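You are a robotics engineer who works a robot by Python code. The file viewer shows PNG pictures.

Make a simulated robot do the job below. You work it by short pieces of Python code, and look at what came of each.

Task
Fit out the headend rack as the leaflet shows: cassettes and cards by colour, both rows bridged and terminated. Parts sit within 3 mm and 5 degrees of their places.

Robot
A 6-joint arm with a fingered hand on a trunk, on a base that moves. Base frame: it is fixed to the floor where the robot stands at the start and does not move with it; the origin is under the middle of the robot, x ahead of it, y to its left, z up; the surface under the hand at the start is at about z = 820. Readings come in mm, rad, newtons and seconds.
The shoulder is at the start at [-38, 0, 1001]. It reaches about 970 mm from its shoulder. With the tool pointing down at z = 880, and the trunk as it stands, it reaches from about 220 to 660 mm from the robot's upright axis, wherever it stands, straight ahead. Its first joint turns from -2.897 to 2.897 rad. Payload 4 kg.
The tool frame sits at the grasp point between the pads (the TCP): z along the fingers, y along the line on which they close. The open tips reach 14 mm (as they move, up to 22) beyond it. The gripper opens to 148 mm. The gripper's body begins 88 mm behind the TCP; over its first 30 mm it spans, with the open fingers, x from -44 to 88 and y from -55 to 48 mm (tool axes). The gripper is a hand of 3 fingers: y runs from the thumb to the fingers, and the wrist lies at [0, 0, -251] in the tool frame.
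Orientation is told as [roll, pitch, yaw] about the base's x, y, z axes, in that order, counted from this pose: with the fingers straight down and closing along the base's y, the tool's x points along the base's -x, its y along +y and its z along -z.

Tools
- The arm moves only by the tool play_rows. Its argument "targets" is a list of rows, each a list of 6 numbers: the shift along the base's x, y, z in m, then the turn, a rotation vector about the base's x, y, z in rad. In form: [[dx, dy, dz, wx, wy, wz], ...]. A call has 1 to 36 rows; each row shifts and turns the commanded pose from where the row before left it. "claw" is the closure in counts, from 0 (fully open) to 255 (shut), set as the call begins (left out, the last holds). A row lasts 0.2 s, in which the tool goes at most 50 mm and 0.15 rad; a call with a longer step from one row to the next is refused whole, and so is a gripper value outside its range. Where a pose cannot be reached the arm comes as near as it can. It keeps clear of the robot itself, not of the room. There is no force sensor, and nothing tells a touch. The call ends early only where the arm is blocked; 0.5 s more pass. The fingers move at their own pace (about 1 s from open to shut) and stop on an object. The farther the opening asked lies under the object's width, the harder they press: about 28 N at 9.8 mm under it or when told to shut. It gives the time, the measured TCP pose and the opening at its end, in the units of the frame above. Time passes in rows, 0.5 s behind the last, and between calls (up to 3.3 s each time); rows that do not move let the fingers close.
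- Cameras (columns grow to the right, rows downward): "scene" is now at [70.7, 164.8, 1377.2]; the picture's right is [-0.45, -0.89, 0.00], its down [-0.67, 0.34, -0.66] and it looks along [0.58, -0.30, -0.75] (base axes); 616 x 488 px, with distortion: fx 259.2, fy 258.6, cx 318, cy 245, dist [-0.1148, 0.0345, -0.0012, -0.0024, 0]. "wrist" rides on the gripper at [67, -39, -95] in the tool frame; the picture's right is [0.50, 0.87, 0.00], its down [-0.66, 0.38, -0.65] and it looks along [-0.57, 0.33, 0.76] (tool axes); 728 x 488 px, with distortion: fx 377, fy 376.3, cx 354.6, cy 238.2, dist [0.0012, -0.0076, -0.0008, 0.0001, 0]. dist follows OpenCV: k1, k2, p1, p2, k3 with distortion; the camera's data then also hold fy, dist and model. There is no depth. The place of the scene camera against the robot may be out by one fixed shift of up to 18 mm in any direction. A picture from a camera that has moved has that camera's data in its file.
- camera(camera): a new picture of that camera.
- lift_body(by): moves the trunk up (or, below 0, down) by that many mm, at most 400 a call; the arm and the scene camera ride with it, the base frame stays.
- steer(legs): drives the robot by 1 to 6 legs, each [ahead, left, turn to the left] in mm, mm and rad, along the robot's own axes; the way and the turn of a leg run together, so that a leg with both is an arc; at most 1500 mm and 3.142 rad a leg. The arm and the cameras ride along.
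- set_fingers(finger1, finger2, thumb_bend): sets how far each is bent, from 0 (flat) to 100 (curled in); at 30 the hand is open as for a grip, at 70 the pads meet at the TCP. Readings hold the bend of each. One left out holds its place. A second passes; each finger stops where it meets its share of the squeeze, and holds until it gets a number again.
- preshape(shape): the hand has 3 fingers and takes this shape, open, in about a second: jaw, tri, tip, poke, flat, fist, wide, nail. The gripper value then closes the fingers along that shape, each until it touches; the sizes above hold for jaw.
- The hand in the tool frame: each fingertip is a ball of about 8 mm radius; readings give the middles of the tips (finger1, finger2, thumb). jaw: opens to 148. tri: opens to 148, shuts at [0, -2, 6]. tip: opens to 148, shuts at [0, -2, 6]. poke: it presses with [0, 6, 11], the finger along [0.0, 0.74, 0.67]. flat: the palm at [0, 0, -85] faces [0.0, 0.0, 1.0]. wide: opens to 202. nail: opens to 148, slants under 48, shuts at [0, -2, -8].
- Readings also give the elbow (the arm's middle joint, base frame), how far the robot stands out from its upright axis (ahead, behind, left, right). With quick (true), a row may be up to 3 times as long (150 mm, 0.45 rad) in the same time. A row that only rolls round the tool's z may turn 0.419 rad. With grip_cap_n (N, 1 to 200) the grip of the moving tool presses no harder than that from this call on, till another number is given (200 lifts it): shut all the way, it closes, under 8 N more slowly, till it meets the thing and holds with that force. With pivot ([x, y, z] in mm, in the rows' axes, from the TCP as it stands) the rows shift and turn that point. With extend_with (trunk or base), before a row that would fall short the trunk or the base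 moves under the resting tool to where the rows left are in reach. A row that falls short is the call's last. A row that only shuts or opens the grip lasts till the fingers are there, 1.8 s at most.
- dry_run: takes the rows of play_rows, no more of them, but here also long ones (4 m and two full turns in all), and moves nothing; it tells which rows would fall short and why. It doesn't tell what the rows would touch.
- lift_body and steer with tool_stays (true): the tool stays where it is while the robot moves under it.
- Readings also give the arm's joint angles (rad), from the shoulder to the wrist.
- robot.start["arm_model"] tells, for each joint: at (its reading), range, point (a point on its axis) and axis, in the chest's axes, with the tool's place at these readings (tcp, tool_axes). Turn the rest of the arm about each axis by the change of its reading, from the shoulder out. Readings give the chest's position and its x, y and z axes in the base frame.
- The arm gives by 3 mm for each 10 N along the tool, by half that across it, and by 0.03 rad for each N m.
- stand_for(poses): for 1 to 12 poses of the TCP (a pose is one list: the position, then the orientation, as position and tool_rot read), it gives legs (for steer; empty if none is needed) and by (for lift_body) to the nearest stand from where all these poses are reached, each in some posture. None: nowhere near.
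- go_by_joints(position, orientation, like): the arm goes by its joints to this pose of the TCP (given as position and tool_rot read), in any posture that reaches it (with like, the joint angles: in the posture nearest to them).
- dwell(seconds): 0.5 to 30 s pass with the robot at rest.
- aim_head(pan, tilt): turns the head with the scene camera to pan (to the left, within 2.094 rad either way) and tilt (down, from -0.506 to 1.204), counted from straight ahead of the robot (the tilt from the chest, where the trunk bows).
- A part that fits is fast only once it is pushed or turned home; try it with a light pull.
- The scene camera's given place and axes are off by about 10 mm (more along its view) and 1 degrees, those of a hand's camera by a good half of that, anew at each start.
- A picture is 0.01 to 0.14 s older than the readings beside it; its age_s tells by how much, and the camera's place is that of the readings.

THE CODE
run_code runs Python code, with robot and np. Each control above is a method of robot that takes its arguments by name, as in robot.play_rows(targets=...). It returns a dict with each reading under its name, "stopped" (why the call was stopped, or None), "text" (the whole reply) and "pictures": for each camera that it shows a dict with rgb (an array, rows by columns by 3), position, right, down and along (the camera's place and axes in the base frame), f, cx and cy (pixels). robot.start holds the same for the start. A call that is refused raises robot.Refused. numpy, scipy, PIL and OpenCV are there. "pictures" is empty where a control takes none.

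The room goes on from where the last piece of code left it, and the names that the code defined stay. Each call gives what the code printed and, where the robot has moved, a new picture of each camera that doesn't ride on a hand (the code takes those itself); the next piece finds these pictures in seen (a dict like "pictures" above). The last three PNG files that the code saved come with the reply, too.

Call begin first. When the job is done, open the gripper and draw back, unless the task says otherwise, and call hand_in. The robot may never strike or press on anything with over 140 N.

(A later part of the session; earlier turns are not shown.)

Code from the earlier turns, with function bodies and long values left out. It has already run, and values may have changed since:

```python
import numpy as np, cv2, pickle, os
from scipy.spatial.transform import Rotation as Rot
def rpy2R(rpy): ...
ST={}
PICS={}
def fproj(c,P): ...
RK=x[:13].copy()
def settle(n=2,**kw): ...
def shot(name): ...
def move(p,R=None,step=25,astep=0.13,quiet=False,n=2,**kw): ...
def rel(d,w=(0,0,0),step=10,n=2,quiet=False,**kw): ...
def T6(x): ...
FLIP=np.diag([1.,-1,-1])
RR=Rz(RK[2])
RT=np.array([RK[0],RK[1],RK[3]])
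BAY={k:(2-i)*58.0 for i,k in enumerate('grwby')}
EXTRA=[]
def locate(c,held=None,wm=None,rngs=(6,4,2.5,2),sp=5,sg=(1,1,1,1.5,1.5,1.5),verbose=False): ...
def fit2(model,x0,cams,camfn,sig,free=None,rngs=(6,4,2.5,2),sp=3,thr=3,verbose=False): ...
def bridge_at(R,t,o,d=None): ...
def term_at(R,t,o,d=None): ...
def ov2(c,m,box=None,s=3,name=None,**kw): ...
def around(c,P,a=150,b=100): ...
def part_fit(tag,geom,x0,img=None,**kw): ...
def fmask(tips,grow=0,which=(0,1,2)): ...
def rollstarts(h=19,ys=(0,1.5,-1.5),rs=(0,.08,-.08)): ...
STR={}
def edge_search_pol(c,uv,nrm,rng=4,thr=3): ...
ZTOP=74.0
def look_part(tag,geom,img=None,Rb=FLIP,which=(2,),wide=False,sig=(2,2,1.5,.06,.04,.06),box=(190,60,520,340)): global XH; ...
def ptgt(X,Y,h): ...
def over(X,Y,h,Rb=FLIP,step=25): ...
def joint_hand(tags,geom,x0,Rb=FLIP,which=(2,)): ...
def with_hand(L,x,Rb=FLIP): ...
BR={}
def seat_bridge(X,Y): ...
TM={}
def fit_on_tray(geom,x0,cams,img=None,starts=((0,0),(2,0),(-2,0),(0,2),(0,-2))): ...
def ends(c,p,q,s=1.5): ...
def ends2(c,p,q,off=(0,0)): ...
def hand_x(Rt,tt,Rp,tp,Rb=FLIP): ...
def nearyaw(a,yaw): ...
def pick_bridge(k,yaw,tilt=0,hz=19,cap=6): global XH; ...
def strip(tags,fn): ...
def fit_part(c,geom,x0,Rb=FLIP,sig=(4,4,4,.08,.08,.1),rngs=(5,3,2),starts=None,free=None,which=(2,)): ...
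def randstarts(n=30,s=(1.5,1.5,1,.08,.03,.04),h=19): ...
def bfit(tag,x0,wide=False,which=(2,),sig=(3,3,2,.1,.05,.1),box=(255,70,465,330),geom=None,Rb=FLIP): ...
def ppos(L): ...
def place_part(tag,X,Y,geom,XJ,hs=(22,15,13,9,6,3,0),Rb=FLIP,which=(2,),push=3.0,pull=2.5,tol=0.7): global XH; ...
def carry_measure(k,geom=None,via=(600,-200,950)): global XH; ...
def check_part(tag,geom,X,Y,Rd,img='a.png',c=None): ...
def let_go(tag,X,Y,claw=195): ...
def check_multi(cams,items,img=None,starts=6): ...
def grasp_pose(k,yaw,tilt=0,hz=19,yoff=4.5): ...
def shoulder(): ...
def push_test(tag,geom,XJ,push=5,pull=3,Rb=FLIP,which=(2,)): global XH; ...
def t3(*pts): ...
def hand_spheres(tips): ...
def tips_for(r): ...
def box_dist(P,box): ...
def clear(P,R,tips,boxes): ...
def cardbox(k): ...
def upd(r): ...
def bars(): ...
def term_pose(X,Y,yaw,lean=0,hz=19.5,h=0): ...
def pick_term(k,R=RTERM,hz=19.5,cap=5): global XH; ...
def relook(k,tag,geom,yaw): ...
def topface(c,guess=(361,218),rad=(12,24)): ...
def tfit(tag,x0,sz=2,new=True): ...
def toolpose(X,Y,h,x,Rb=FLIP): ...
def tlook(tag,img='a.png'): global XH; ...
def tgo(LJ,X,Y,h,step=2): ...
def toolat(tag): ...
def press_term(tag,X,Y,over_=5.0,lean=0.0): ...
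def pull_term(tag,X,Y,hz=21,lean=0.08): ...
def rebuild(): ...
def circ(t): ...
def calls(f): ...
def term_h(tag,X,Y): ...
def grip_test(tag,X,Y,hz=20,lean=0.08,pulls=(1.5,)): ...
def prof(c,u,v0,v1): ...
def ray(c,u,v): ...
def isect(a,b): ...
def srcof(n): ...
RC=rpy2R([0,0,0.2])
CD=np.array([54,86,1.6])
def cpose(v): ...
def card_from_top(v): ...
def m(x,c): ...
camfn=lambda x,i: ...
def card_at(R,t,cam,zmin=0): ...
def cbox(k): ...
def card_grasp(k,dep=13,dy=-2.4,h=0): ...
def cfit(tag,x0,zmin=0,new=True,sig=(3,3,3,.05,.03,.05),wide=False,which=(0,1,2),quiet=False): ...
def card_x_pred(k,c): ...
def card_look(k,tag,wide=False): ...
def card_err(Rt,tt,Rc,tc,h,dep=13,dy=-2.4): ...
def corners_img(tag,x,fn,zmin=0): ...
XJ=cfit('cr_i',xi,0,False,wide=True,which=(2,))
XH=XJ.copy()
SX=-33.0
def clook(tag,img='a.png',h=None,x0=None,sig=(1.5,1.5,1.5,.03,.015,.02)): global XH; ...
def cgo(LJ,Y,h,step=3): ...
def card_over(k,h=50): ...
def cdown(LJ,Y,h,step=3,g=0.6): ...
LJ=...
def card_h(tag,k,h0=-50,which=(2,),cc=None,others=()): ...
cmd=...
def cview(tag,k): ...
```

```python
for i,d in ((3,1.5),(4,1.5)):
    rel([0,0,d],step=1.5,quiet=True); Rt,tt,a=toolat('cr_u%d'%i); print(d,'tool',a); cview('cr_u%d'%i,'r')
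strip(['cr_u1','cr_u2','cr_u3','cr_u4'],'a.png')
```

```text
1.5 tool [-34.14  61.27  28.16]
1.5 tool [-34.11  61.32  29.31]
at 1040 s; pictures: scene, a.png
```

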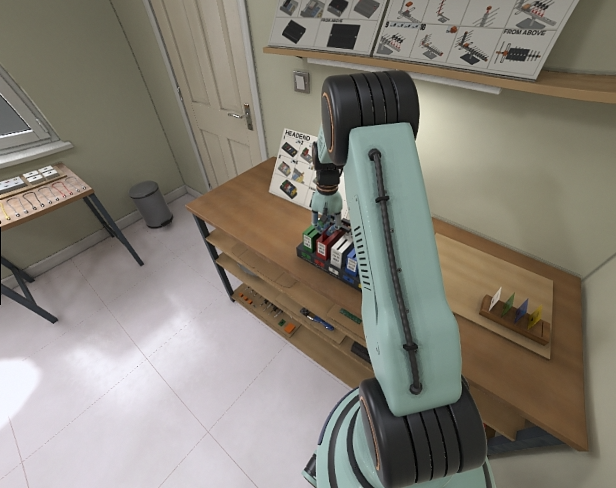

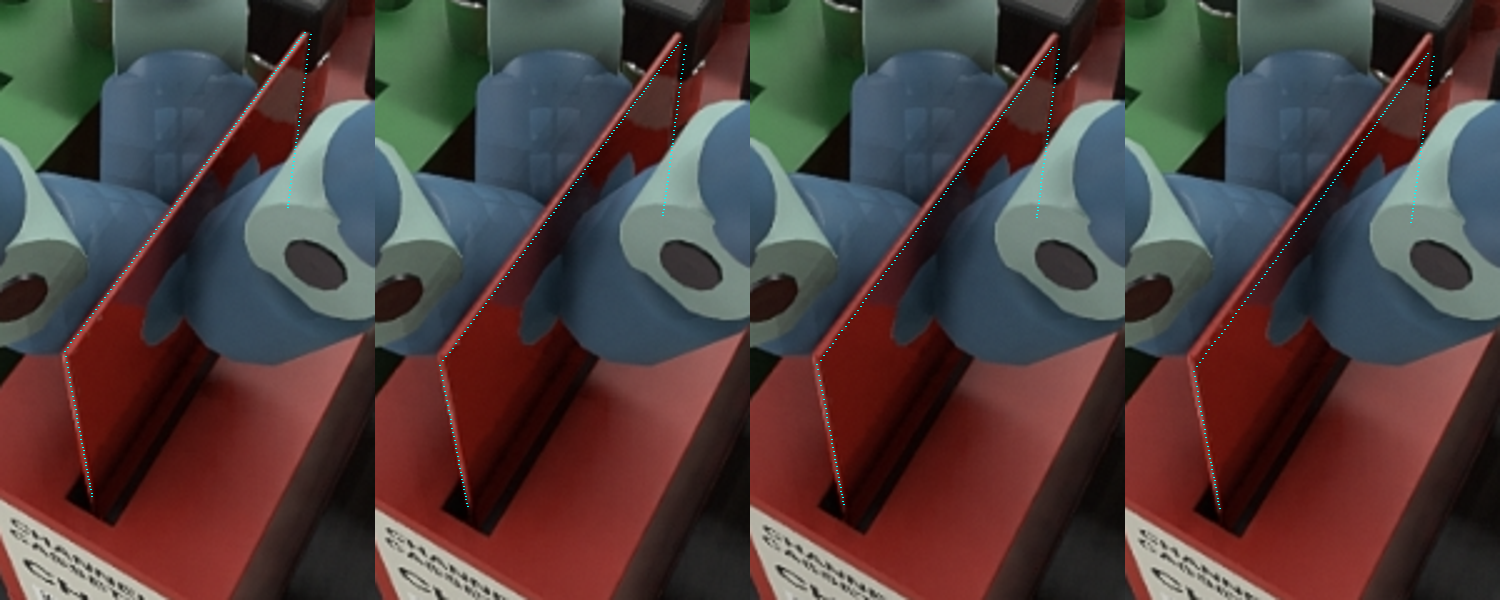

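```python
rel([0,0,-4.5],step=1.5,quiet=True); Rt,tt,a=toolat('cr_v'); print('tool',a); cmd=26.4
settle(4,claw=255,grip_cap_n=16); Rt,tt,a=toolat('cr_v'); print('tool',a,ST['r']['fingertips']); cview('cr_v','r')
for i in range(4):
    rel([0,0,-2],step=1,quiet=True); cmd-=2; Rt,tt,a=toolat('cr_v%d'%i); print('cmd',round(cmd,1),'tool',a,ST['r']['fingertips']); cview('cr_v%d'%i,'r')
strip(['cr_v','cr_v1','cr_v2','cr_v3'],'a.png')
```

```text
tool [-34.24  61.15  25.73]
tool [-34.23  61.12  25.42] [[4.1, 3.1, 5.0], [-6.0, 4.7, 4.7], [0.4, -8.3, 6.9]]
cmd 24.4 tool [-34.23  61.12  25.06] [[4.1, 3.1, 5.0], [-4.3, 4.5, 5.2], [0.4, -8.3, 6.9]]
cmd 22.4 tool [-34.15  61.03  24.76] [[4.1, 3.1, 5.0], [-4.3, 4.5, 5.2], [0.4, -8.3, 6.9]]
cmd 20.4 tool [-34.08  60.99  24.47] [[4.1, 3.1, 5.0], [-4.3, 4.5, 5.2], [0.4, -8.3, 6.9]]
cmd 18.4 tool [-34.01  60.9   23.97] [[4.9, 2.8, 5.2], [-4.3, 4.5, 5.2], [0.2, -7.0, 5.4]]
at 1046 s; pictures: scene, a.png
```

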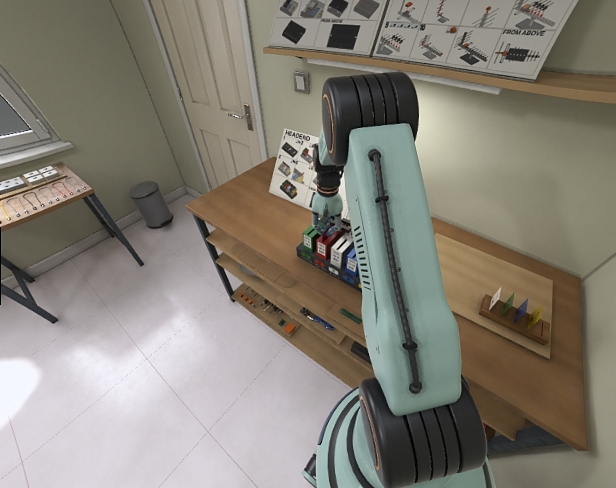

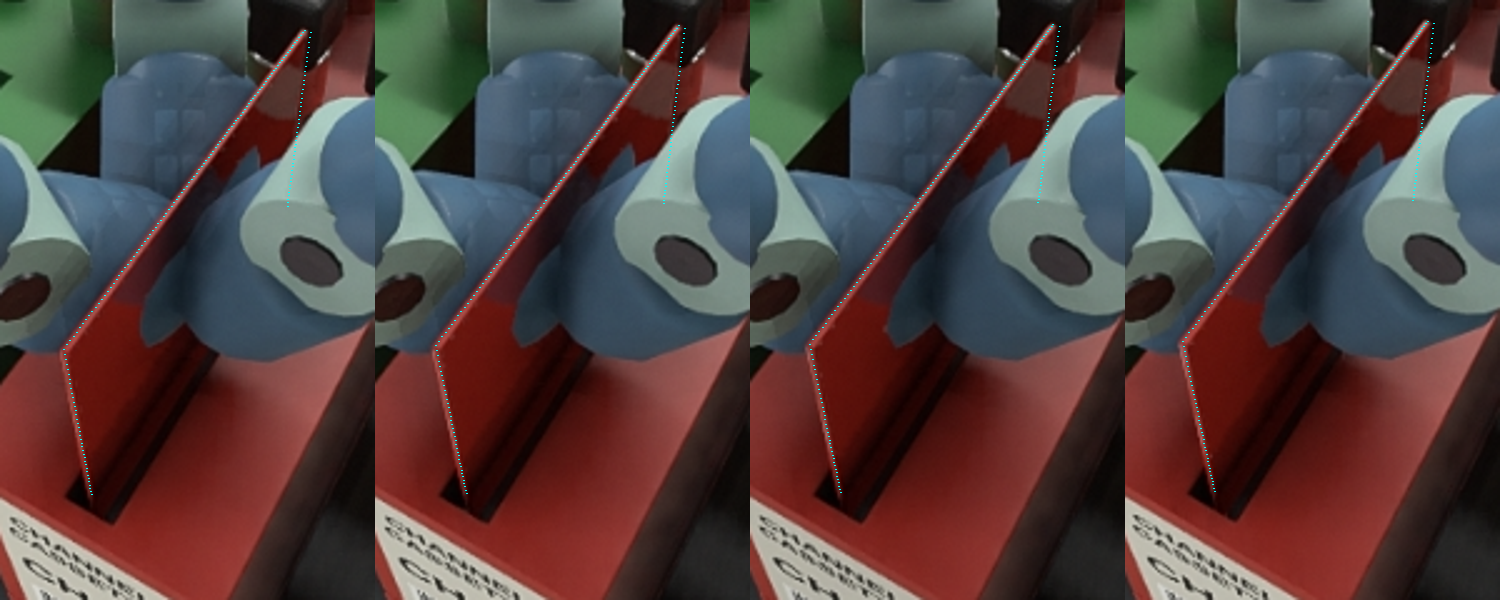

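```python
for i,d in enumerate((6,1.5,1.5,1.5)):
    rel([0,0,d],step=1.5,quiet=True); cmd+=d; Rt,tt,a=toolat('cr_w%d'%i); print('cmd',round(cmd,1),'tool',a); cview('cr_w%d'%i,'r')
strip(['cr_w%d'%i for i in range(4)],'a.png')
```

```text
cmd 24.4 tool [-34.3   60.65  24.95]
cmd 25.9 tool [-34.33  60.6   25.14]
cmd 27.4 tool [-34.28  60.65  26.27]
cmd 28.9 tool [-34.24  60.66  28.44]
at 1049 s; pictures: scene, a.png
```

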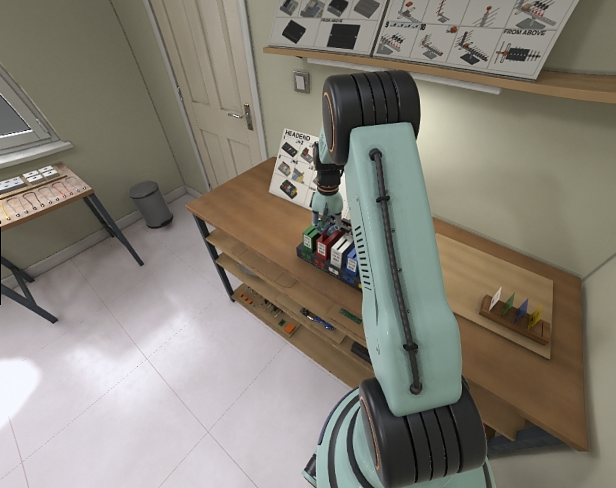

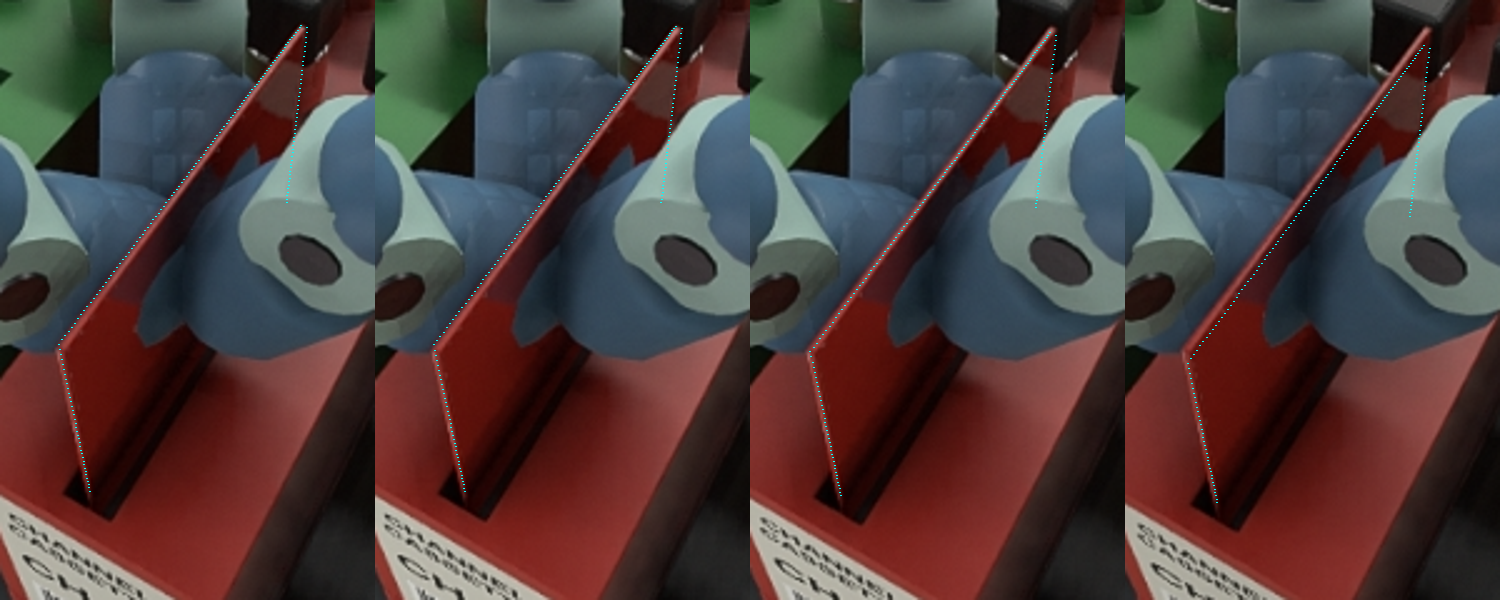

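```python
rel([0,0,-4],step=1.5,quiet=True); Rt,tt,a=toolat('cr_x'); print('tool',a)
rel([0,0,-6.5],step=1,n=4,quiet=True); Rt,tt,a=toolat('cr_x0'); print('tool',a); cview('cr_x0','r')
rel([0,0,5],step=1.5,quiet=True); Rt,tt,a=toolat('cr_x1'); print('tool',a); cview('cr_x1','r')
settle(4,claw=205); Rt,tt,a=toolat('cr_x2'); print('tool',a,ST['r']['fingertips']); cview('cr_x2','r')
rel([0,0,40],step=8,quiet=True); settle(4,claw=60)
strip(['cr_x0','cr_x1','cr_x2'],'a.png')
def edge_view(k,tag,X=-125,h=150):
    R=rpy2R([0,0,RK[2]-0.524]); C=RT+RR@[X,BAY[k],ZTOP+h]; P=C-R@np.array([60.6,-37,-89.1])
    move(P,R,step=20,quiet=True); c=shot(tag); cc=locate(c)[0]; print('cam',RR.T@(cc['position']-RT)-[0,0,ZTOP])
    uv=np.array(fproj(cc,np.array([RT+RR@[x_,BAY[k],ZTOP+z_] for x_,z_ in ((-62,0),(-6,36))])))[:,:2]
    u=uv[:,0].mean(); box=(int(u-30),int(uv[:,1].min()-10),int(u+30),int(uv[:,1].max()+10))
    STR[tag]=ov2(cc,card_at(RR,RT+RR@[SX,BAY[k],ZTOP-50],cc['position'],50),box,5); return cc
edge_view('r','cr_edge'); strip(['cr_edge'],'b.png')
```

```text
tool [-34.41  61.06  24.92]
tool [-34.15  60.93  24.04]
tool [-34.28  60.98  24.68]
tool [-33.8   60.25  23.02] [[19.0, 10.7, 5.9], [-19.5, 11.6, 4.9], [-0.3, -22.7, 6.3]]
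cam [-124.74   58.32  150.57]
at 1060 s; pictures: scene, a.png, b.png
```

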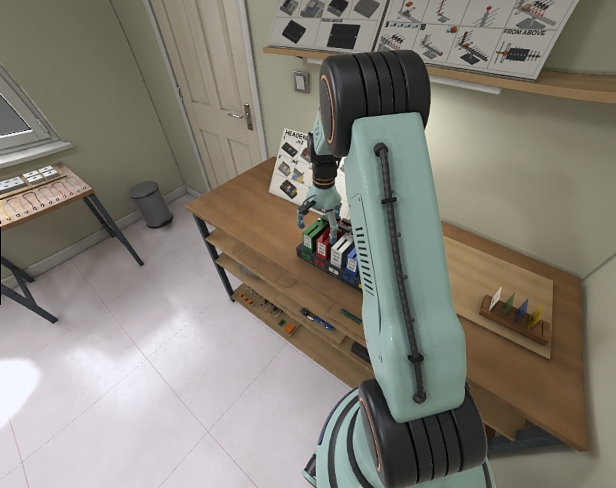

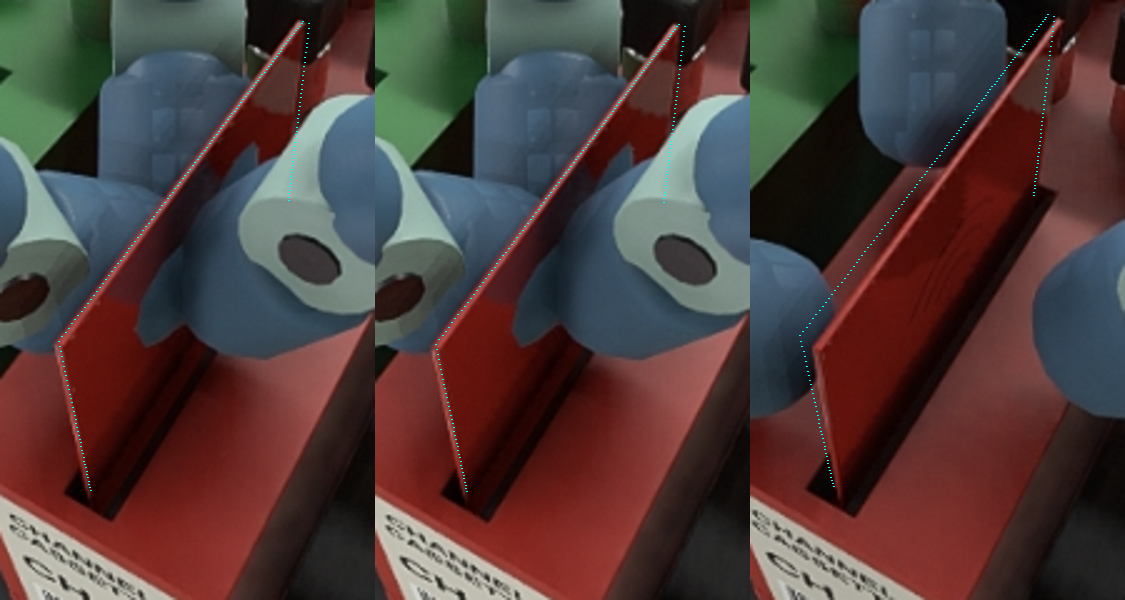

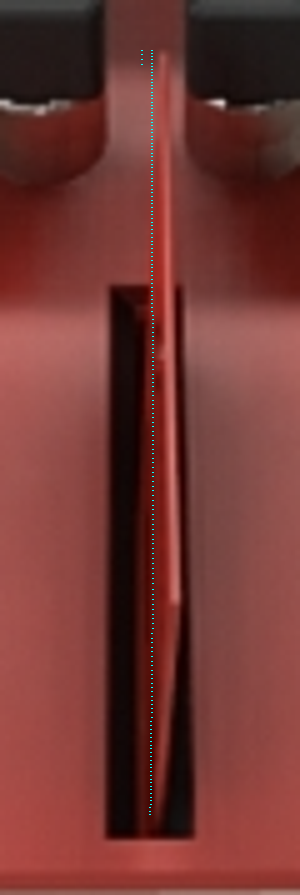

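```python
R=RR@rpy2R([0,0,0]); move(RT+RR@[SX,58,ZTOP+72],R,step=15,quiet=True); settle(7,claw=255,grip_cap_n=25)
tips=np.array(ST['r']['fingertips']); print(tips)
val=np.array([tips[:2,0].mean(),(tips[:2,1].mean()+tips[2,1])/2,tips[:,2].mean()])
Rt,tt,a=toolat('cr_y')
for h in (52,46):
    rel(RT+RR@[SX,56.8,ZTOP+h]-R@val-tt,Rot.from_matrix(R@Rt.T).as_rotvec(),step=4,quiet=True); Rt,tt,a=toolat('cr_y'); b=RR.T@(tt+Rt@val-RT)-[0,0,ZTOP]; print(h,b)
cmd=b[2]; cview('cr_y','r')
for i in range(8):
    rel(RR@[0,1.2 if i==2 else 0,-2],step=1,quiet=True); cmd-=2; Rt,tt,a=toolat('cr_y%d'%i); b=RR.T@(tt+Rt@val-RT)-[0,0,ZTOP]; print('cmd %.1f'%cmd,b,ST['r']['fingertips']); cview('cr_y%d'%i,'r')
    if b[2]-cmd>9.5 or b[2]<36: break
last='cr_y%d'%i
rel([0,0,b[2]-cmd+10],step=2,quiet=True); settle(4,claw=120); toolat('cr_z'); cview('cr_z','r')
strip(['cr_y','cr_y2',last,'cr_z'],'a.png')
rel([0,0,15],quiet=True); edge_view('r','cr_edge2'); strip(['cr_edge','cr_edge2'],'b.png')
```

```text
[[ 5.2  5.3  7. ]
 [-6.3  4.2  5.4]
 [-0.2 -3.9  6.6]]
52 [-32.93  56.49  52.3 ]
46 [-33.02  56.48  45.31]
cmd 43.3 [-33.1   56.54  44.3 ] [[5.2, 5.3, 7.0], [-6.3, 4.2, 5.4], [-0.2, -3.9, 6.6]]
cmd 41.3 [-33.1   56.57  43.76] [[3.9, 3.8, 6.1], [-6.3, 4.2, 5.4], [-0.2, -3.9, 6.6]]
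cmd 39.3 [-33.08  58.79  43.57] [[3.9, 3.8, 6.1], [-6.3, 4.2, 5.4], [-0.2, -3.9, 6.6]]
cmd 37.3 [-33.53  59.04  43.2 ] [[3.9, 3.8, 6.1], [-6.3, 4.2, 5.4], [-0.2, -3.9, 6.6]]
cmd 35.3 [-33.54  59.07  43.1 ] [[3.9, 3.8, 6.1], [-6.3, 4.2, 5.4], [-0.2, -3.9, 6.6]]
cmd 33.3 [-33.66  58.8   42.89] [[3.9, 3.8, 6.1], [-6.0, 2.7, 5.0], [0.3, -5.1, 6.6]]
cam [-125.43   58.13  149.81]
at 1082 s; pictures: scene, a.png, b.png
```

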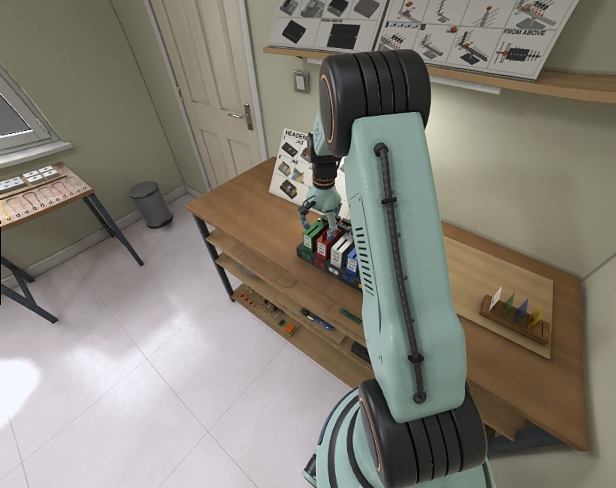

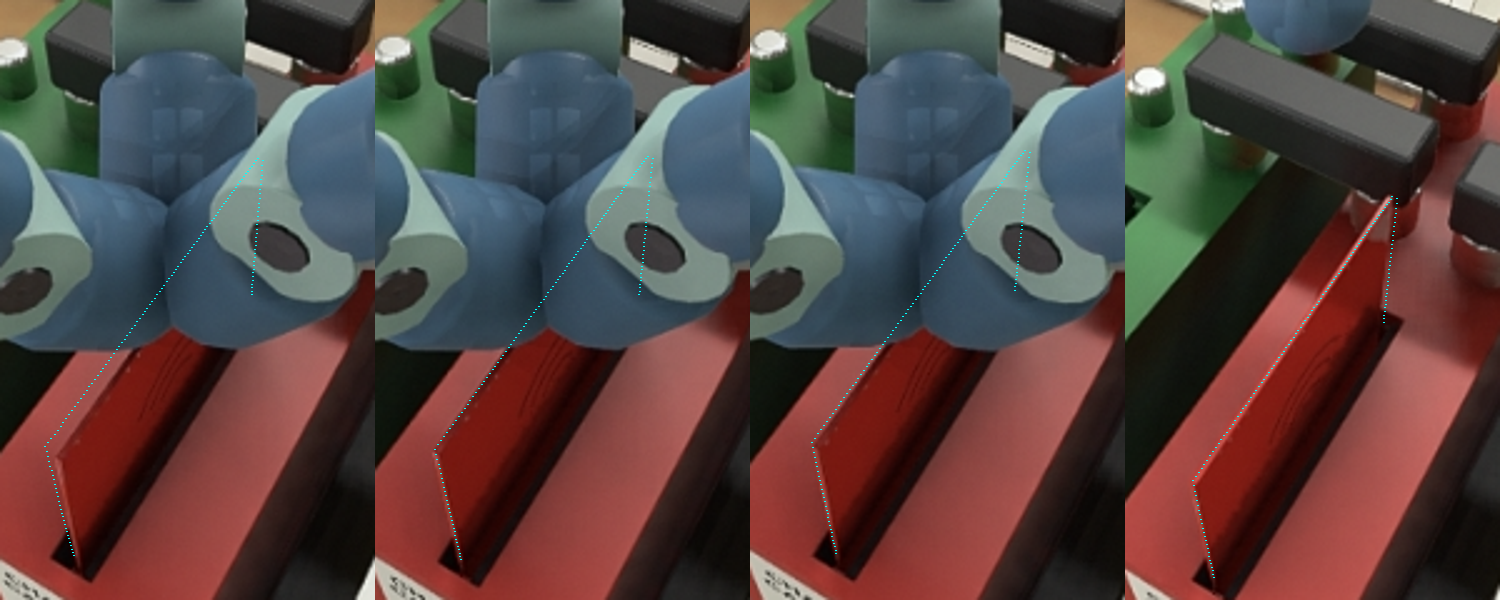

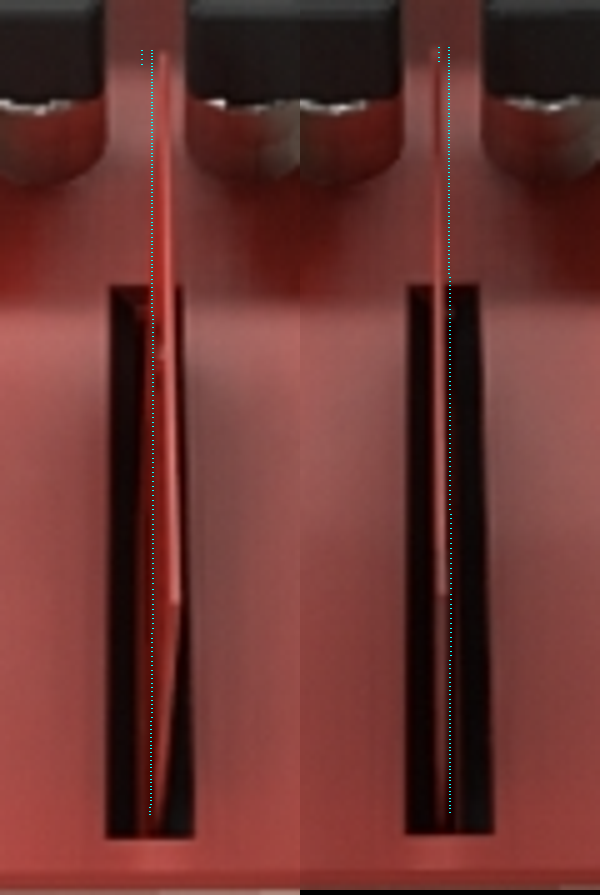

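```python
def card_regrip(k,tag,dep=13,dY=0):
    R=RR@rpy2R([0,0,0]); g=lambda h: RT+RR@[SX,BAY[k]+dY,ZTOP+35.6-dep+h]-R@[0,-2.4,6]
    move(g(38),R,step=15,claw=200,quiet=True); Rt,tt,a=toolat(tag)
    for h in (22,8,0):
        rel(g(h)-tt,Rot.from_matrix(R@Rt.T).as_rotvec(),step=5,quiet=True); Rt,tt,a=toolat(tag)
    settle(3,claw=228); Rt,tt,a=toolat(tag+'o'); print('open',a,RR.T@(g(0)-tt)); cview(tag+'o',k)
    settle(1,claw=255,grip_cap_n=7); settle(5); Rt,tt,a=toolat(tag+'g'); print('grip',a,ST['r']['fingertips']); cview(tag+'g',k); return a
a=card_regrip('r','cr_t',dY=0.3)
for i in range(3):
    rel([0,0,1.5],step=1.5,quiet=True); Rt,tt,a=toolat('cr_t%d'%i); print('tool',a); cview('cr_t%d'%i,'r')
    
strip(['cr_tg','cr_t0','cr_t1','cr_t2'],'a.png')
```

```text
open [-32.03  60.23  29.75] [-0.97  0.47 -1.15]
grip [-31.96  60.21  29.79] [[6.1, 4.9, 6.2], [-6.9, 3.8, 6.2], [-0.3, -8.2, 6.0]]
tool [-31.98  60.19  30.86]
tool [-32.53  61.03  31.83]
tool [-31.93  60.11  33.33]
at 1092 s; pictures: scene, a.png
```

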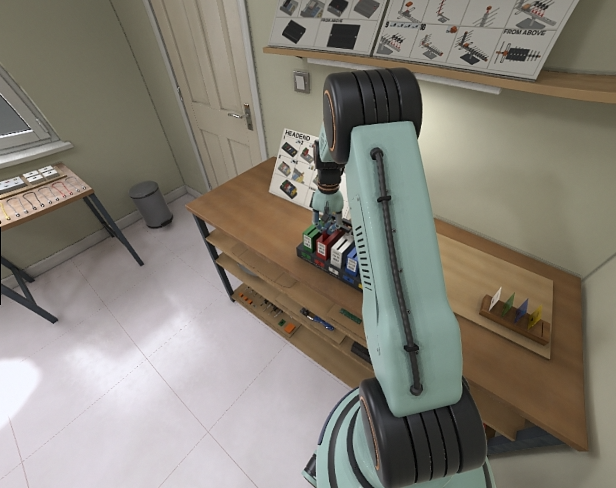

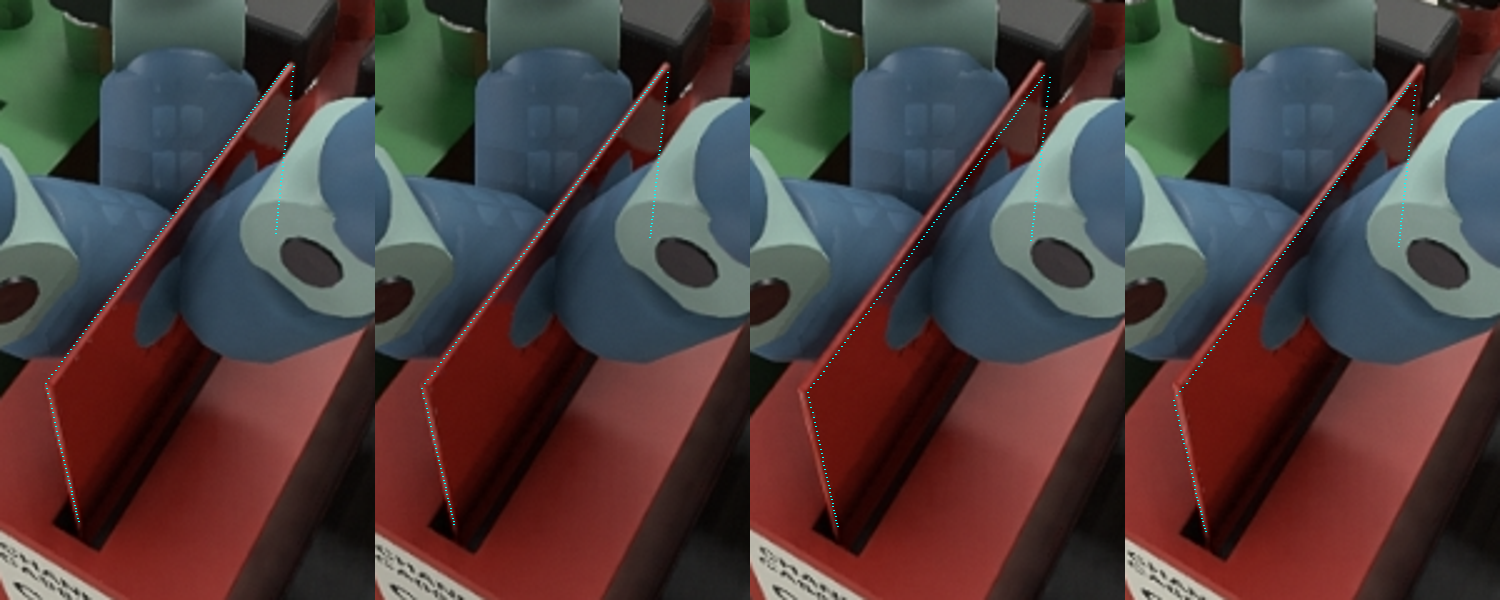

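```python
rel(RR@[-0.6,0.3,-7],step=1.5,quiet=True); Rt,tt,a=toolat('cr_f0'); print(a); cview('cr_f0','r')
rel([0,0,1.5],step=1.5,quiet=True); settle(4,claw=205); toolat('cr_f1'); cview('cr_f1','r')
rel([0,0,40],step=8,quiet=True)
CARDS_IN={'r':(RR,RT+RR@[SX,BAY['r'],ZTOP-50])}
def rebuild():
    EXTRA[:]=[(np.zeros((0,2,3)),[(R,t,(-26,-8,0),(26,8,27))]) for R,t in BR.values()]+[(np.zeros((0,2,3)),[(R,t,(-7.5,-7.5,0),(7.5,7.5,25))]) for R,t in TM.values()]+[(np.zeros((0,2,3)),[(R,t,(-27.5,-2.5,50.5),(27.5,2.5,86.5))]) for R,t in CARDS_IN.values()]
rebuild()
def pick_card(k):
    global XJ,XH
    P,R=card_grasp(k)
    move(np.r_[ST['p'][:2],max(ST['p'][2],1020)],step=20,quiet=True,n=0); move([560,-150,1020],RC,step=35,claw=200,quiet=True,n=0)
    move(P+[0,0,70],R,step=30,quiet=True); move(P+[0,0,32],R,step=12,n=4,quiet=True)
    x,*LL=card_look(k,'c%s_a'%k,True); e,w=card_err(*LL,12)
    if np.linalg.norm(e[:2])>5 or fit_part.q[2]<.7: strip(['c%s_a'%k],'a.png'); return False
    rel(e,w,step=6,quiet=True); x,*LL=card_look(k,'c%s_b'%k)
    e,w=card_err(*LL,0); rel(e,w,step=4,quiet=True); x,*LL=card_look(k,'c%s_c'%k); e,w=card_err(*LL,0); print('err',e)
    if np.linalg.norm(e)>5: strip(['c%s_b'%k,'c%s_c'%k],'a.png'); return False
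    if np.abs(e).max()>1.2: rel(e,w,step=2,quiet=True)
    settle(3,claw=228); settle(1,claw=255,grip_cap_n=7); settle(5)
    rel([0,0,6],step=2,quiet=True); x=cfit('c%s_e'%k,np.array([-.5,-2.5,78.6,0,0,0]),16,wide=True,which=(2,))
    rel([0,0,20],step=3,quiet=True); x=cfit('c%s_f'%k,np.array([-.5,-2.5,78.6,0,0,0]),0,wide=True,which=(2,))
    if abs(x[2]-78.6)>5: strip(['c%s_c'%k,'c%s_e'%k,'c%s_f'%k],'a.png'); return False
    rel([0,0,85],step=12,quiet=True); move([620,-230,1020],RC,step=20,quiet=True)
    XJ=cfit('c%s_i'%k,x,0,wide=True,which=(2,)); XH=XJ.copy()
    strip(['c%s_c'%k,'c%s_f'%k,'c%s_i'%k],'a.png'); corners_img('c%s_i'%k,XJ,'b.png'); return True
strip(['cr_f0','cr_f1'],'c.png')
print(pick_card('y'))
```

```text
[-32.68  61.1   28.6 ]
cy_a bot [ -1.12  -3.35 111.99] top [-1.55 -0.96 26.43] deg [ 1.6   0.29 -0.5 ] (73, 92, 0.93) [[20.0, 12.1, 6.1], [-20.8, 11.9, 5.7], [0.3, -24.0, 6.1]]
   vs pred [-0.92  1.1   2.92]
cy_b bot [ 0.95 -4.79 89.2 ] top [ 0.45 -2.47  3.64] deg [ 1.55  0.34 -0.58] (77, 104, 0.79) [[20.0, 12.1, 6.1], [-20.8, 11.9, 5.7], [0.3, -24.0, 6.1]]
   vs pred [-1.63 -0.52  1.51]
cy_c bot [-1.55 -3.47 79.97] top [-0.65 -1.22 -5.6 ] deg [ 1.5  -0.61  0.44] (75, 93, 0.87) [[20.0, 12.1, 6.1], [-20.8, 11.9, 5.7], [0.3, -24.0, 6.1]]
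   vs pred [-1.51 -0.51  2.03]
err [ 0.56  0.98 -1.4 ]
cy_e bot [ 0.13 -3.45 76.3 ] top [ 0.5  -2.13 -9.29] deg [ 0.89 -0.25 -0.15] (84, 89, 1.0) [[6.0, 4.5, 5.7], [-7.5, 3.9, 6.1], [0.0, -7.8, 6.3]]
cy_f bot [ 4.37 -6.81 74.63] top [  1.63  -3.32 -10.85] deg [ 2.32  1.86 -1.06] (122, 137, 0.99) [[6.0, 4.5, 5.7], [-7.5, 3.9, 6.1], [0.0, -7.8, 6.3]]
cy_i bot [ 0.96 -3.35 76.23] top [-0.09 -2.88 -9.36] deg [ 0.31  0.7  -0.27] (130, 138, 0.99) [[6.0, 2.9, 5.9], [-7.3, 4.8, 6.8], [0.2, -9.4, 5.6]]
True
at 1121 s; pictures: scene, c.png, a.png, b.png
```

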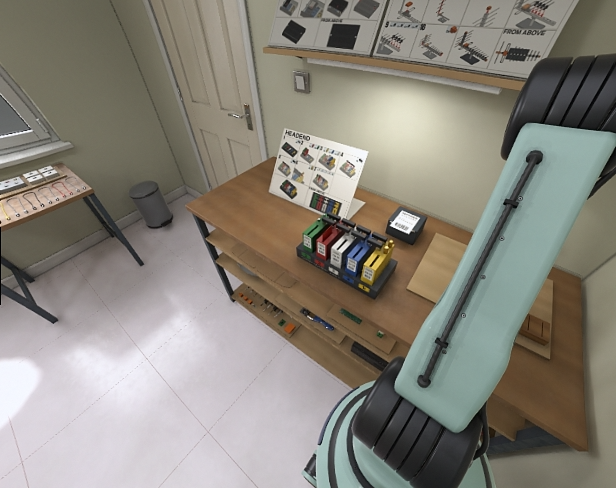

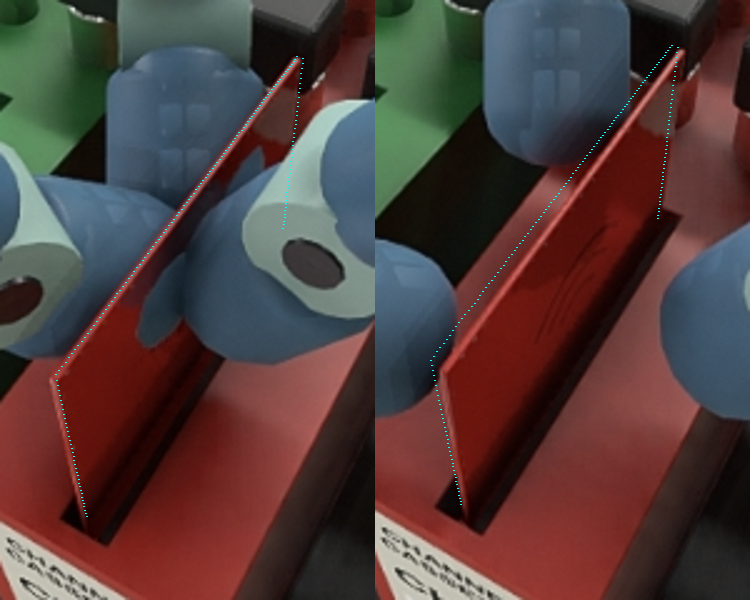

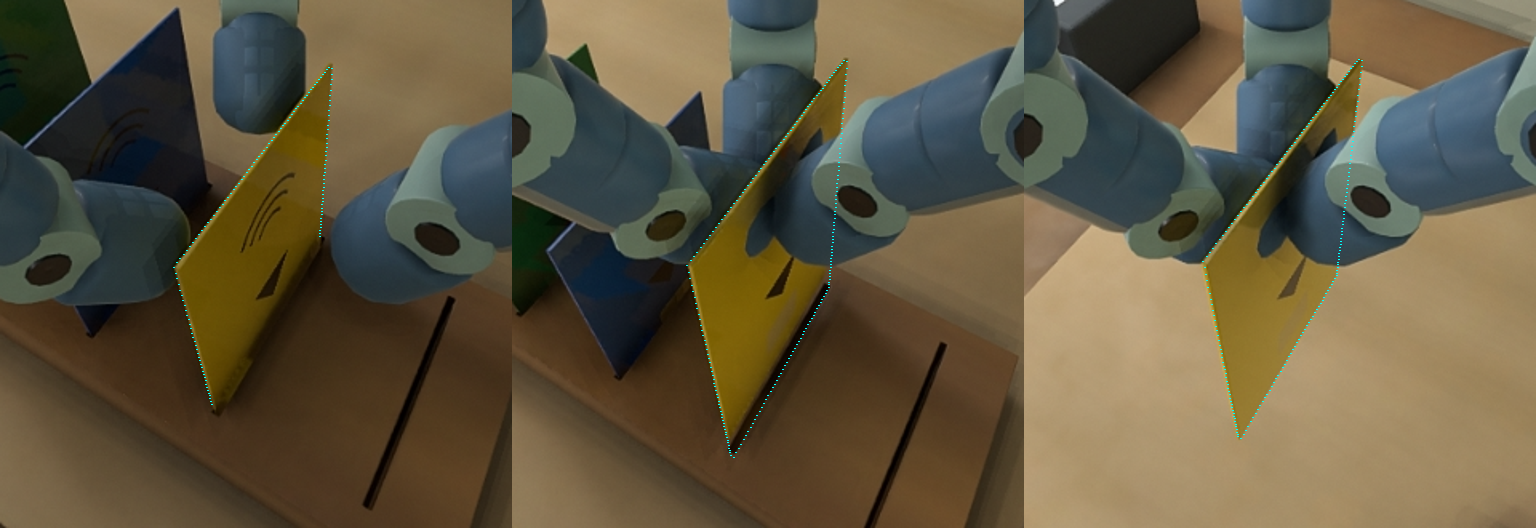

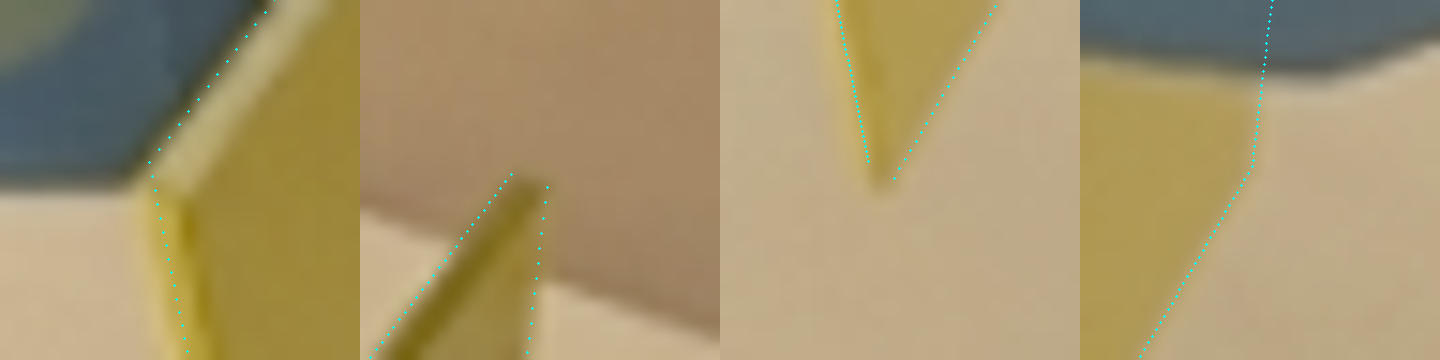

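```python
def slip(): R,t=T6(XH); R2,t2=T6(XJ); return (t+R@FLIP@[0,0,CD[1]]-t2-R2@FLIP@[0,0,CD[1]])[2]
def place_card(k):
    Y=BAY[k]; p='c%s_'%k
    card_over(k); L,LJ=clook(p+'50',None); cgo(LJ,Y,15,8); L,LJ=clook(p+'15',None); cgo(LJ,Y,6); L,LJ=clook(p+'6')
    for j,h in enumerate((3,4.6,3,4.6)):
        cgo(LJ,Y,h,2); L,LJ=clook(p+'r%d'%j); q=ppos(LJ)
        if abs(q[0]-SX)<0.9 and abs(q[1]-Y)<1.2: break
    if np.linalg.norm(XH[:3]-XJ[:3])>5: print('card moved in hand?'); return False
    for h in (0,-3,-7,-14,-28,-42,-47):
        cdown(LJ,Y,h,2 if h>-10 else 3,g=0.5); L,LJ=clook(p+'h%d'%h,h=h-.1)
        if ppos(LJ)[2]>h+2.8 or slip()<-2.2: print('stall',slip()); return False
    cmd=ppos(LJ)[2]; off=cmd-(RR.T@(LJ[1]-RT)-[0,0,ZTOP])[2]
    for i in range(5):
        rel([0,0,-1.8],step=1,quiet=True); cmd-=1.8; Rt,tt,a=toolat(p+'p%d'%i); print('cmd %.1f'%cmd,'card by tool %.1f'%(a[2]+off))
        if a[2]+off-cmd>2.2: break
    cview(p+'p%d'%i,k); rel([0,0,1.6],step=1.6,quiet=True); settle(4,claw=205); toolat(p+'rel'); cview(p+'rel',k)
    rel([0,0,40],step=8,quiet=True); CARDS_IN[k]=(RR,RT+RR@[SX,Y,ZTOP-50]); rebuild()
    strip([p+'p%d'%i,p+'rel'],'b.png'); return True
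print(place_card('y'))
```

```text
t 1124.7 p [423.9, -0.3, 1071.6] rot [0.007, -0.007, 0.168] w 1.4 bend [70.0, 70.0, 69.0] q [1.031, 0.276, 0.0, 1.894, 0.103, 0.918, -1.119]
cy_50 hand top [  0.87  -3.08 -10.06] [ 0.07 -0.8   0.  ] (114, 135, 0.93) loc (724, 0.2) 
    at [ -31.66 -114.43   51.57] rot [ 0.15 -1.08 -0.37] | XJ [ -32.95 -114.58   50.87] tool [ -32.3 -111.5  127.1]
cy_15 hand top [ 0.71 -2.97 -9.8 ] [ 0.19 -0.92  0.02] (114, 135, 0.96) loc (729, 0.24) 
    at [ -31.9  -115.74   16.08] rot [ 0.03 -1.87 -0.38] | XJ [ -33.52 -115.82   15.61] tool [ -33.8 -112.8   91.9]
cy_6 hand top [  1.45  -3.49 -10.95] [ 2.59  1.31 -0.39] (115, 141, 0.9) loc (703, 0.23) 
    at [ -35.18 -120.38    6.23] rot [-2.41  0.46 -0.01] | XJ [ -32.7  -116.37    4.59] tool [ -32.9 -113.3   80.8]
cy_r0 hand top [ 0.44 -2.93 -9.68] [ 0.35 -0.37  0.21] (120, 137, 0.97) loc (731, 0.25) 
    at [ -31.84 -115.28    3.93] rot [ 0.24 -1.02 -0.57] | XJ [ -32.91 -115.17    3.61] tool [ -32.8 -112.6   79.9]
cy_h0 hand top [ 0.51 -2.9  -9.6 ] [0.99 0.04 0.13] (78, 97, 0.9) loc (704, 0.21) 
    at [ -32.01 -117.08    0.76] rot [-0.4  -0.62 -0.53] | XJ [ -32.39 -116.04    0.53] tool [ -32.3 -113.5   76.8]
cy_h-3 hand top [ 0.62 -2.98 -9.78] [1.07 0.1  0.05] (82, 97, 0.93) loc (706, 0.23) 
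    at [ -32.35 -117.31   -2.77] rot [-0.49 -0.59 -0.45] | XJ [ -32.53 -116.07   -3.18] tool [ -32.5 -113.5   73.1]
cy_h-7 hand top [  0.73  -3.07 -10.  ] [ 1.24  0.25 -0.01] (82, 94, 0.95) loc (714, 0.24) 
    at [ -32.98 -117.2    -6.33] rot [-0.65 -0.39 -0.39] | XJ [ -32.81 -115.62   -6.96] tool [ -32.7 -113.1   69.3]
cy_h-14 hand top [  0.7   -3.19 -10.27] [ 0.81 -0.23  0.22] (80, 91, 0.97) loc (699, 0.25) 
    at [ -32.23 -116.72  -13.45] rot [-0.24 -0.87 -0.61] | XJ [ -32.81 -115.65  -14.36] tool [ -32.7 -113.1   61.9]
cy_h-28 hand top [-0.4  -2.54 -9.54] [ 0.5   0.75 -0.38] (79, 87, 0.94) loc (695, 0.22) 
    at [ -32.98 -116.05  -27.19] rot [ 0.08  0.11 -0.02] | XJ [ -33.23 -116.1   -27.38] tool [ -33.1 -113.5   48.9]
cy_h-42 hand top [  0.74  -3.28 -11.03] [ 1.85  1.38 -0.72] (77, 84, 0.98) loc (626, 0.2) 
    at [ -35.64 -119.44  -40.09] rot [-1.25  0.72  0.29] | XJ [ -33.78 -116.73  -41.76] tool [ -33.7 -114.2   34.5]
cy_h-47 hand top [  0.16  -3.02 -10.59] [ 0.94  0.91 -0.46] (79, 82, 1.0) loc (626, 0.22) 
    at [ -33.58 -117.4   -46.38] rot [-0.34  0.25  0.04] | XJ [ -33.01 -116.31  -47.6 ] tool [ -32.9 -113.8   28.7]
cmd -49.4 card by tool -48.6
cmd -51.2 card by tool -50.7
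cmd -53.0 card by tool -51.2
cmd -54.8 card by tool -51.6
True
at 1144 s; pictures: scene, a.png, b.png
```

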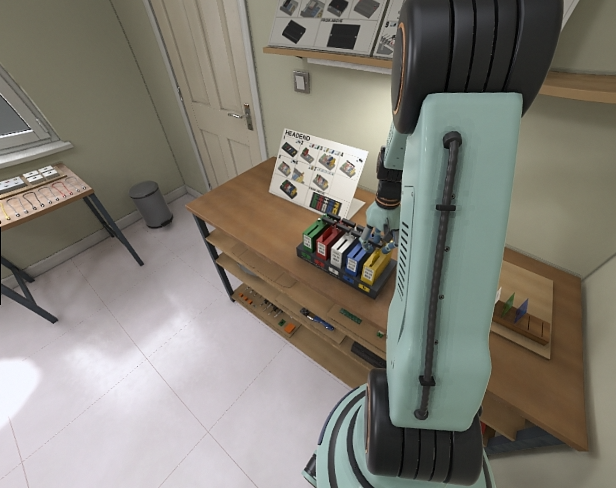

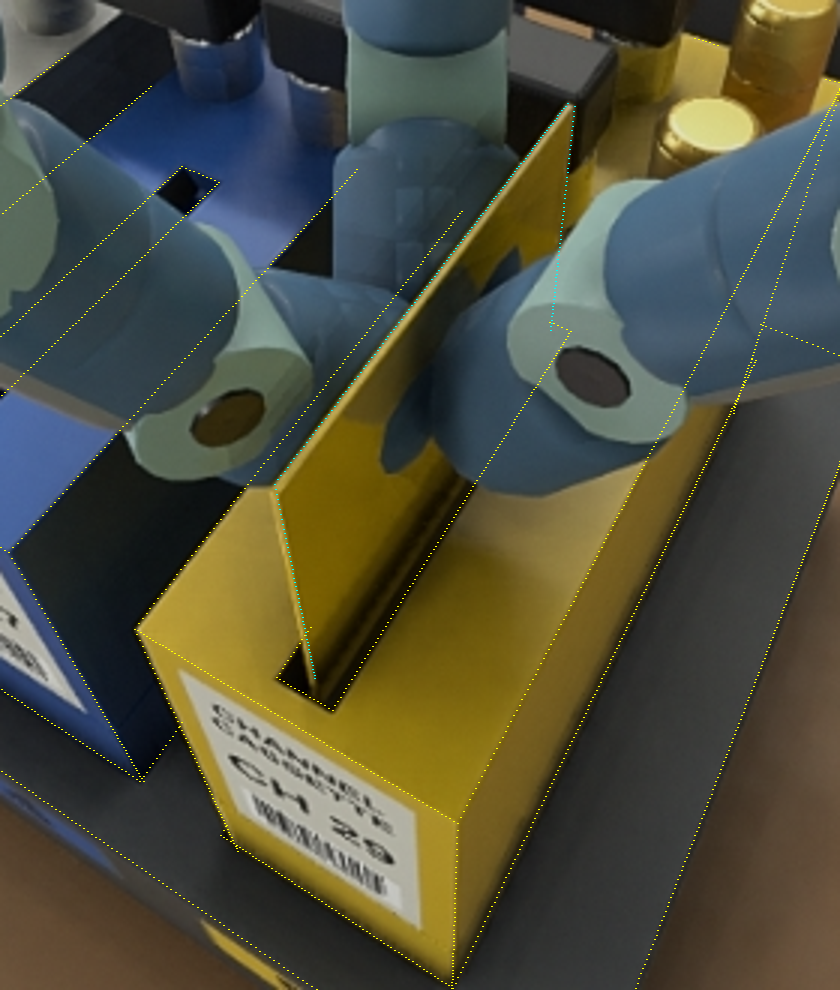

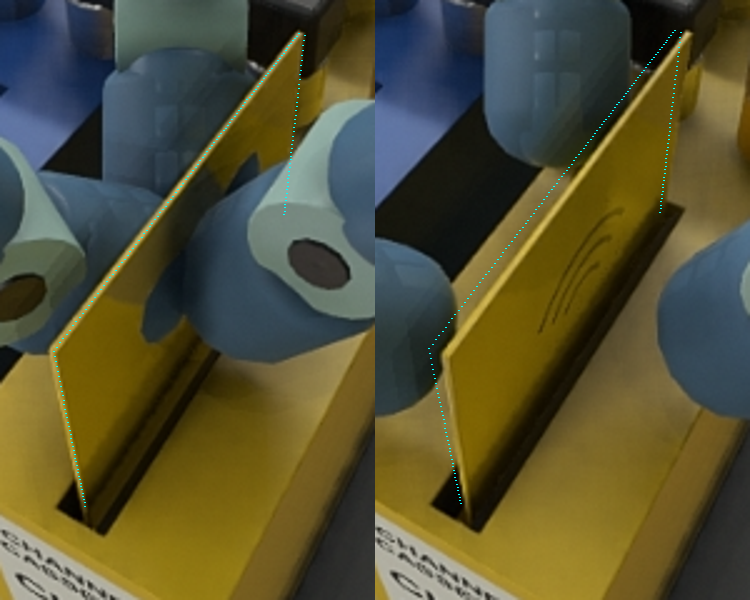

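```python
print(pick_card('b'))
```

```text
cb_a bot [ -1.61  -4.07 110.57] top [-1.71 -1.89 25.  ] deg [1.46 0.06 0.03] (81, 90, 0.96) [[21.0, 12.0, 5.8], [-21.2, 11.8, 5.8], [0.6, -24.1, 6.0]]
   vs pred [-0.67  1.17  1.73]
cb_b bot [ 1.81 -3.77 90.32] top [ 1.33 -1.25  4.76] deg [ 1.68  0.32 -0.17] (96, 109, 0.94) [[21.0, 12.0, 5.8], [-21.2, 11.8, 5.8], [0.6, -24.1, 6.0]]
   vs pred [0.08 0.53 1.12]
cb_c bot [-0.46 -5.23 78.7 ] top [-0.47 -2.95 -6.87] deg [ 1.53  0.01 -0.3 ] (89, 107, 0.93) [[21.0, 12.0, 5.8], [-21.2, 11.8, 5.8], [0.6, -24.1, 6.0]]
   vs pred [1.32 0.86 1.37]
err [ 0.6  -0.82 -0.12]
cb_e bot [ 0.07 -5.23 77.38] top [-0.51 -2.92 -8.18] deg [ 1.55  0.39 -0.44] (82, 88, 0.99) [[6.0, 4.0, 5.8], [-6.1, 3.8, 5.8], [0.0, -7.9, 6.3]]
cb_f bot [ 1.48 -7.18 76.49] top [ 0.18 -3.33 -9.01] deg [ 2.58  0.89 -0.73] (124, 133, 0.98) [[6.0, 4.0, 5.8], [-6.1, 3.8, 5.8], [0.0, -7.9, 6.3]]
cb_i bot [-2.61 -3.48 78.23] top [-1.13 -2.7  -7.36] deg [ 0.52 -0.99 -0.  ] (124, 130, 1.0) [[4.2, 4.2, 5.9], [-6.1, 3.8, 5.8], [0.0, -7.9, 6.3]]
True
at 1164 s; pictures: scene, a.png, b.png
```

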